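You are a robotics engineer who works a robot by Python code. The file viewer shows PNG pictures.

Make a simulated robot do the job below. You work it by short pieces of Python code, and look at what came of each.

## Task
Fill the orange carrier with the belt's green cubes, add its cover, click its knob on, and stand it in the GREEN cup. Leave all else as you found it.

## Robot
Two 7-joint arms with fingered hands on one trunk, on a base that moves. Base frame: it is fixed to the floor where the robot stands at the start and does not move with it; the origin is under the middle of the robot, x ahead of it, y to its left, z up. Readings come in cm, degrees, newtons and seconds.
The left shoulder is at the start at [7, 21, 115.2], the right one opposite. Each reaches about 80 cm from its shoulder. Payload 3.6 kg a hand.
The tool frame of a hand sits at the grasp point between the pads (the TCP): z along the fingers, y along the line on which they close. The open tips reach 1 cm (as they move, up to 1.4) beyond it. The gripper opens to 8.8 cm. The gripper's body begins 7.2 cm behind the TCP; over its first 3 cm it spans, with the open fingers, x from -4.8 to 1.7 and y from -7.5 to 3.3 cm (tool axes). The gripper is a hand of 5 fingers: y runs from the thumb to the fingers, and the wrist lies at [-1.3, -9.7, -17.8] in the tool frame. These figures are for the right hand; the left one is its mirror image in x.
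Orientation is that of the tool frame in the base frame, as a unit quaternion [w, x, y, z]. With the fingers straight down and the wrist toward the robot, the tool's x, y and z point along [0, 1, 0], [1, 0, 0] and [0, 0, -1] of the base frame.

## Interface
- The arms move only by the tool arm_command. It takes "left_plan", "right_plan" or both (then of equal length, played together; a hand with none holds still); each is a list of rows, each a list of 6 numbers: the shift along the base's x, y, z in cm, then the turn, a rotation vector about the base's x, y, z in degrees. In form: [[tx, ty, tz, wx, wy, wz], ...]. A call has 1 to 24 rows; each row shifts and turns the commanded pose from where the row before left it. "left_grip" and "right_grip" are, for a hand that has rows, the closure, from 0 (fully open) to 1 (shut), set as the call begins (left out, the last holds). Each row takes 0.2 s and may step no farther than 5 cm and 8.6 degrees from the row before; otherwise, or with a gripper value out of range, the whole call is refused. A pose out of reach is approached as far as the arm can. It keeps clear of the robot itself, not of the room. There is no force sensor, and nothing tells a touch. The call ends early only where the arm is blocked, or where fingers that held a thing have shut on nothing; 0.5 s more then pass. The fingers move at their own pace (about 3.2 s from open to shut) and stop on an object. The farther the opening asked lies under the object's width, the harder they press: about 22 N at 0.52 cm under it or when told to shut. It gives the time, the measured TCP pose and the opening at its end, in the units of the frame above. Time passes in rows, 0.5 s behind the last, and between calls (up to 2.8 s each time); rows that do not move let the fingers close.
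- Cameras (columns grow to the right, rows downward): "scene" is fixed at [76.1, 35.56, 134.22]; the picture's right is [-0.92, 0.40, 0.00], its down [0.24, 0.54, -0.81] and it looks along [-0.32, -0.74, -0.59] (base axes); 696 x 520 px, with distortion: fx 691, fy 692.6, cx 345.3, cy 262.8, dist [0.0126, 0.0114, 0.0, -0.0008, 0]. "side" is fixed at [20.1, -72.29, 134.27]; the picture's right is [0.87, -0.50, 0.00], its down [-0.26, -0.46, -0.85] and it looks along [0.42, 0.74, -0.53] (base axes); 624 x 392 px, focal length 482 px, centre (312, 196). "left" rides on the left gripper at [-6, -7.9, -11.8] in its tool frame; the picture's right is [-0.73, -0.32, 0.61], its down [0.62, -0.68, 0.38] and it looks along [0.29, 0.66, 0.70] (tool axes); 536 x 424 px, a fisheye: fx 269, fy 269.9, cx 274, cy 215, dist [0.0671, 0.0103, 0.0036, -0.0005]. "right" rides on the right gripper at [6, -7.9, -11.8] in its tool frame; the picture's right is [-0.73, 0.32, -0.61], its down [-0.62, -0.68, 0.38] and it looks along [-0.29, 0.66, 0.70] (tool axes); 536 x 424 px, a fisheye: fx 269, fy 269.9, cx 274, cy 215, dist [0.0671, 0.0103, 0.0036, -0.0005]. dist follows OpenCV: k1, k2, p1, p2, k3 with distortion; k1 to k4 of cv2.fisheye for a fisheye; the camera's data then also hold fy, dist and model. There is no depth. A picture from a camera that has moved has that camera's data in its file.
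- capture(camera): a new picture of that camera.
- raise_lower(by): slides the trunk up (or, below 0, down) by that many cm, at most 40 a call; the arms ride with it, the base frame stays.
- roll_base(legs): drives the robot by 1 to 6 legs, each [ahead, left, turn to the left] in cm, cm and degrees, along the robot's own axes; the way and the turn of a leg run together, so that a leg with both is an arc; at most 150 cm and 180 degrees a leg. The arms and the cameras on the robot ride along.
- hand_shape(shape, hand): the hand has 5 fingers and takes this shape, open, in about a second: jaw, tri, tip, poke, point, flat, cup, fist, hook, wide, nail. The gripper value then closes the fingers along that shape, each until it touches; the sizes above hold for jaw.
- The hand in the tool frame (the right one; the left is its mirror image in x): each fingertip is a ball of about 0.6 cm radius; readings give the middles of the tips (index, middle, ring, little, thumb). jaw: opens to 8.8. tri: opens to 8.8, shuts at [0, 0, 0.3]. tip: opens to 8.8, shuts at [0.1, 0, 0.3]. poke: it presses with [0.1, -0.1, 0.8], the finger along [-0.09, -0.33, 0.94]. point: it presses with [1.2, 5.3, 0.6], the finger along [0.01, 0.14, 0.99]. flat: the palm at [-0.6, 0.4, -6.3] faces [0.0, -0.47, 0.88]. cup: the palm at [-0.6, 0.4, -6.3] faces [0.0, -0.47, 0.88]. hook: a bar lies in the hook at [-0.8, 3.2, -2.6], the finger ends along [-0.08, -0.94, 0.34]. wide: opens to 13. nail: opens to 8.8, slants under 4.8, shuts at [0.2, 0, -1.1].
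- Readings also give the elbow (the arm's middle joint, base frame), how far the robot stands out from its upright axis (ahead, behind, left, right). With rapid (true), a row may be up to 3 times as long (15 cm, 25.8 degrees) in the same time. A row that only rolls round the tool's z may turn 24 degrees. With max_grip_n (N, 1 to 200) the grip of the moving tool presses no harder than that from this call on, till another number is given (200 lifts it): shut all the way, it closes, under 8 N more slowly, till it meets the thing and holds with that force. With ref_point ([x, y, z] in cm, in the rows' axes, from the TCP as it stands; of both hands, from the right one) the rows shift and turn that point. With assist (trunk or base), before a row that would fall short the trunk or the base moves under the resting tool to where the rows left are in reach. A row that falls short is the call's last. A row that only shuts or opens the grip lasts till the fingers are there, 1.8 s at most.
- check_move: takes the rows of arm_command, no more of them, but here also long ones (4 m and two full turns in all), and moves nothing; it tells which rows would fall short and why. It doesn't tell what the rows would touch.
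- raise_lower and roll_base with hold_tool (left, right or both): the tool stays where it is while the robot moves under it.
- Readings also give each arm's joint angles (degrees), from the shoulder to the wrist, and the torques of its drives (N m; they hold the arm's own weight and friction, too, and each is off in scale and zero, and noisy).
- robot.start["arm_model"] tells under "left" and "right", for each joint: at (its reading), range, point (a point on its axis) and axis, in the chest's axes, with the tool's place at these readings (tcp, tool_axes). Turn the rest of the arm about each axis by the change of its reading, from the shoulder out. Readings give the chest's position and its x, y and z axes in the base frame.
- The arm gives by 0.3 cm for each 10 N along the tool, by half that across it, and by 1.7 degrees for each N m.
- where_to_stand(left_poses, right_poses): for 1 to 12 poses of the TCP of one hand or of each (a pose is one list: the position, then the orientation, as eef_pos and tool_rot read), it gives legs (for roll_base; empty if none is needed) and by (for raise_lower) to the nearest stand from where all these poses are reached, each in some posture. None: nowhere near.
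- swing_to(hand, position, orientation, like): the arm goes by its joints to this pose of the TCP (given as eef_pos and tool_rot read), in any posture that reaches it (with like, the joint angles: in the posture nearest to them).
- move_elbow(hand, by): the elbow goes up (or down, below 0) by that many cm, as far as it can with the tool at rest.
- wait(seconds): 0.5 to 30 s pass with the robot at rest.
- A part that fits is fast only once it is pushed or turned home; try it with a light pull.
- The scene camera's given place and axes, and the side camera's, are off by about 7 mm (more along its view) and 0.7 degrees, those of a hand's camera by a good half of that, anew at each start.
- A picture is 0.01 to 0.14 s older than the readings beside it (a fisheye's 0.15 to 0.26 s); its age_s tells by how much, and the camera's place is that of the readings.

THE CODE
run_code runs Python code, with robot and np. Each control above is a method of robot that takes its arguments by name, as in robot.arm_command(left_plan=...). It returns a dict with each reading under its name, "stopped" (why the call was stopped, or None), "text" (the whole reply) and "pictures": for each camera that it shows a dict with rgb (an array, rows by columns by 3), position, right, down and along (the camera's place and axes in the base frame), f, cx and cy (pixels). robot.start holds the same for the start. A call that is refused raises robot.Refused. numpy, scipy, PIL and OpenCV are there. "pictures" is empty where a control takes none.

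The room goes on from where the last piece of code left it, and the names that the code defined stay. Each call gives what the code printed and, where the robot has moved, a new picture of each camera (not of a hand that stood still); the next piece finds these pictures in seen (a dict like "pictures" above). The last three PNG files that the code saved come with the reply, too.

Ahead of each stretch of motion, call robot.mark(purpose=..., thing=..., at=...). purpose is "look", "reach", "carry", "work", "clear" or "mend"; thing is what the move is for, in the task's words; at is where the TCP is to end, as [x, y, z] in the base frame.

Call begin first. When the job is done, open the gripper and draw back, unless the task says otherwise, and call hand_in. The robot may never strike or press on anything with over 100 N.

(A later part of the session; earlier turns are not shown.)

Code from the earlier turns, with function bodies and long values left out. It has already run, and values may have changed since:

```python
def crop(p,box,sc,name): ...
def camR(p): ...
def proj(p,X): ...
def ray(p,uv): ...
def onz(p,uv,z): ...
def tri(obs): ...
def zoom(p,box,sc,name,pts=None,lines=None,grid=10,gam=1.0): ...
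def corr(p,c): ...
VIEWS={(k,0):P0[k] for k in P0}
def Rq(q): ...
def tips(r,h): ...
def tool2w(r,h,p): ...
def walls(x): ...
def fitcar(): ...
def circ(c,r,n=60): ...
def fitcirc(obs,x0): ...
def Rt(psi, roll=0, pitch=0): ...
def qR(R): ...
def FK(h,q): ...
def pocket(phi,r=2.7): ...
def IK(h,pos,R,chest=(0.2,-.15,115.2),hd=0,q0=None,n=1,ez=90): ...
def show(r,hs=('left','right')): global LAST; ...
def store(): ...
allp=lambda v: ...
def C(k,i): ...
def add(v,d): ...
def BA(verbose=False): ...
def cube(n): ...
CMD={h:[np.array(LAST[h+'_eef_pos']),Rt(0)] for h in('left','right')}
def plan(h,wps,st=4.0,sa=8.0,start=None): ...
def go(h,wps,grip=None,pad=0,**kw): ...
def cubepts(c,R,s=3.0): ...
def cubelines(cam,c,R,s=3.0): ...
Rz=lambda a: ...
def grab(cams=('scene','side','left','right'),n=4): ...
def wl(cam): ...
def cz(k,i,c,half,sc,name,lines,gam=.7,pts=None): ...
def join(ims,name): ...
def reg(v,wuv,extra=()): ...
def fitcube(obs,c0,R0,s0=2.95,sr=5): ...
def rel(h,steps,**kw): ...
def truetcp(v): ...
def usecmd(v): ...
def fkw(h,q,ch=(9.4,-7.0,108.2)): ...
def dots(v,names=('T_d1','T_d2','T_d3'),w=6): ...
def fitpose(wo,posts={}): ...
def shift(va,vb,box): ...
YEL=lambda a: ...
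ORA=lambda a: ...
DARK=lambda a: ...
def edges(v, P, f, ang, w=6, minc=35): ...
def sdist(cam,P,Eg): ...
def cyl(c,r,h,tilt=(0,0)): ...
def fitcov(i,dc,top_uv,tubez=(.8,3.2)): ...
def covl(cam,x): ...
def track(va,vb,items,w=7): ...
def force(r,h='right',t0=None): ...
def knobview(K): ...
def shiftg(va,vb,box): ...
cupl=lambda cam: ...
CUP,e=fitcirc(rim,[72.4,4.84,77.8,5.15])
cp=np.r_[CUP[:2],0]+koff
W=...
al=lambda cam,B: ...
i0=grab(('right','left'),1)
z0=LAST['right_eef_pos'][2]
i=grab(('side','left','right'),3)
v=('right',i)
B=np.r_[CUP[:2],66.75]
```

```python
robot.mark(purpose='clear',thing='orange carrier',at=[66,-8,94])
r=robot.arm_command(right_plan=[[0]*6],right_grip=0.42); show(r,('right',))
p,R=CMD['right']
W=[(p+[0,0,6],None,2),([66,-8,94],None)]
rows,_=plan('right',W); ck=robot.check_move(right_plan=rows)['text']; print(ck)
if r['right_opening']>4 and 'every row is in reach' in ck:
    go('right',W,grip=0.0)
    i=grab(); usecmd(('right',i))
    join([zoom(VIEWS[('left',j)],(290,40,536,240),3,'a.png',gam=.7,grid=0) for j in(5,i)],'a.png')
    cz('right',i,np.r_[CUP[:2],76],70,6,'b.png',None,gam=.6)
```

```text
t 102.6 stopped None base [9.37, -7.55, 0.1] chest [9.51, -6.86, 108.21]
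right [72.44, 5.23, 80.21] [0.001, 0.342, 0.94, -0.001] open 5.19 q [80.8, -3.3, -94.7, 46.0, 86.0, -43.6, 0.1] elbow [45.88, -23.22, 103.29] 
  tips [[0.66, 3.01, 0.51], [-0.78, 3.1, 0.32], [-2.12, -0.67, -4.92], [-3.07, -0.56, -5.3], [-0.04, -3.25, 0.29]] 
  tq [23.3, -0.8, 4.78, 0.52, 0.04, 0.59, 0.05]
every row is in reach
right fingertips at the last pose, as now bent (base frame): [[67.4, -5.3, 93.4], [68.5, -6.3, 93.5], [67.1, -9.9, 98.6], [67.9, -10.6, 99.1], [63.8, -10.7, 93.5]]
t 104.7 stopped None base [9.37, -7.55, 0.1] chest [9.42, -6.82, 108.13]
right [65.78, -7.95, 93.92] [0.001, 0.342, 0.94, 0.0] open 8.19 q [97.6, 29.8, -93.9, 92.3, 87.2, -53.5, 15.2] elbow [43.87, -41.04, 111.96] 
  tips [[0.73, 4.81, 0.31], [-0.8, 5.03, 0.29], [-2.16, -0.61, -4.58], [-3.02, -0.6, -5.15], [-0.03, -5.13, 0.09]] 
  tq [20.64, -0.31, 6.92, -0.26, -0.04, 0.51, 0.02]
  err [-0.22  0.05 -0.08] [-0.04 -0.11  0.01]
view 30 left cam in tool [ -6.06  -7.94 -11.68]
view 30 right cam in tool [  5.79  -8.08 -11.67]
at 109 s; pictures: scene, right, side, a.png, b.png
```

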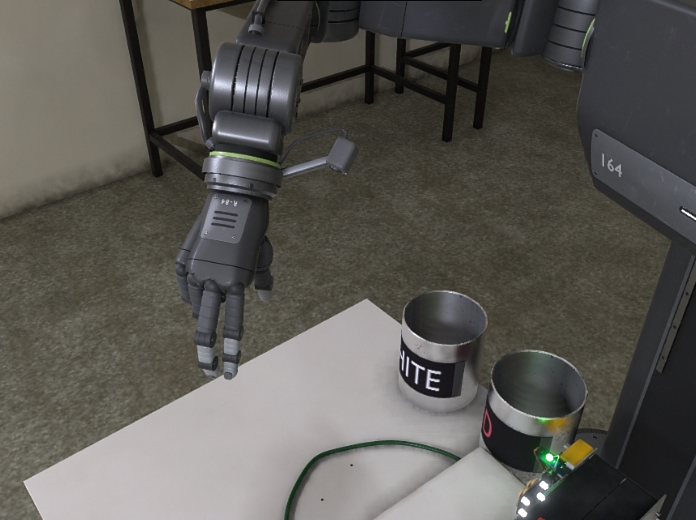

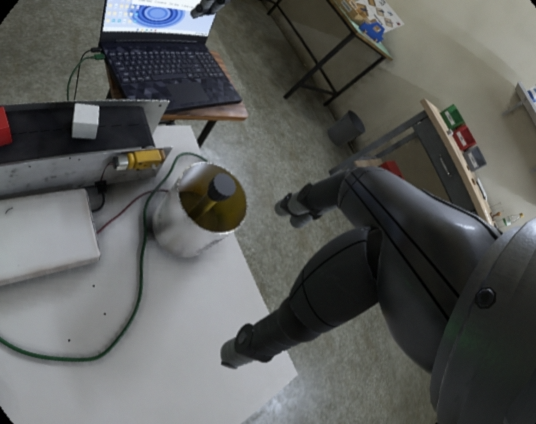

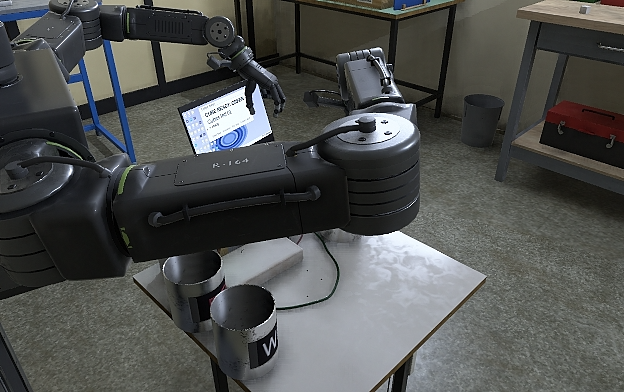

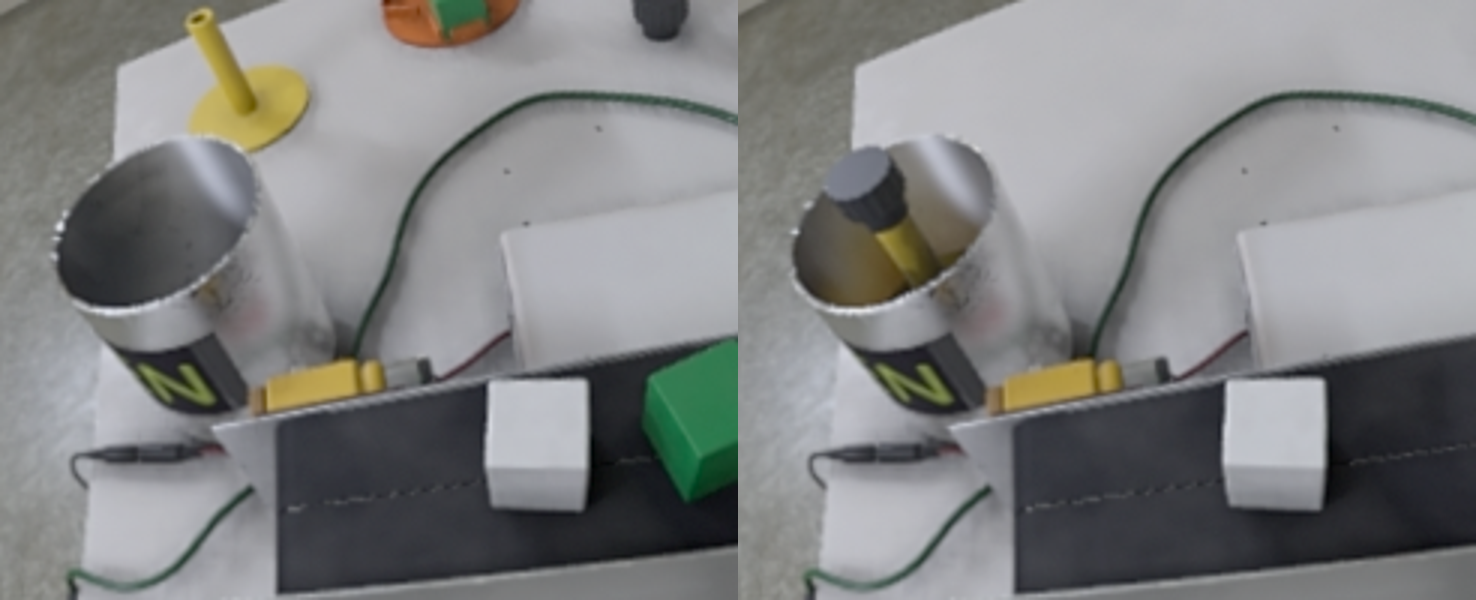

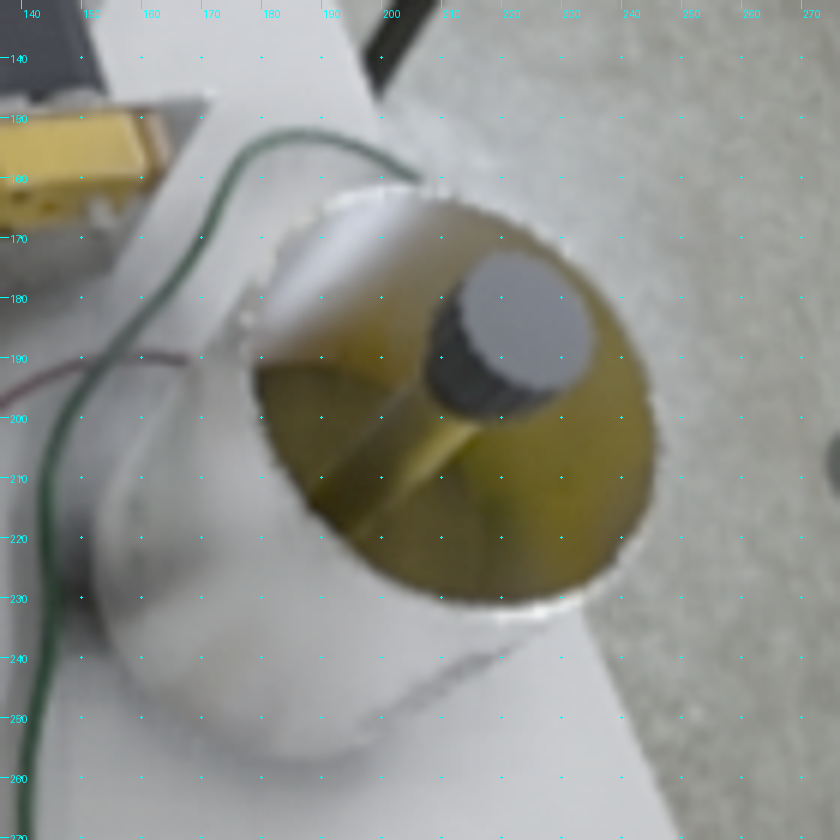

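Request:
hand_in()

```text
Handed in.
```

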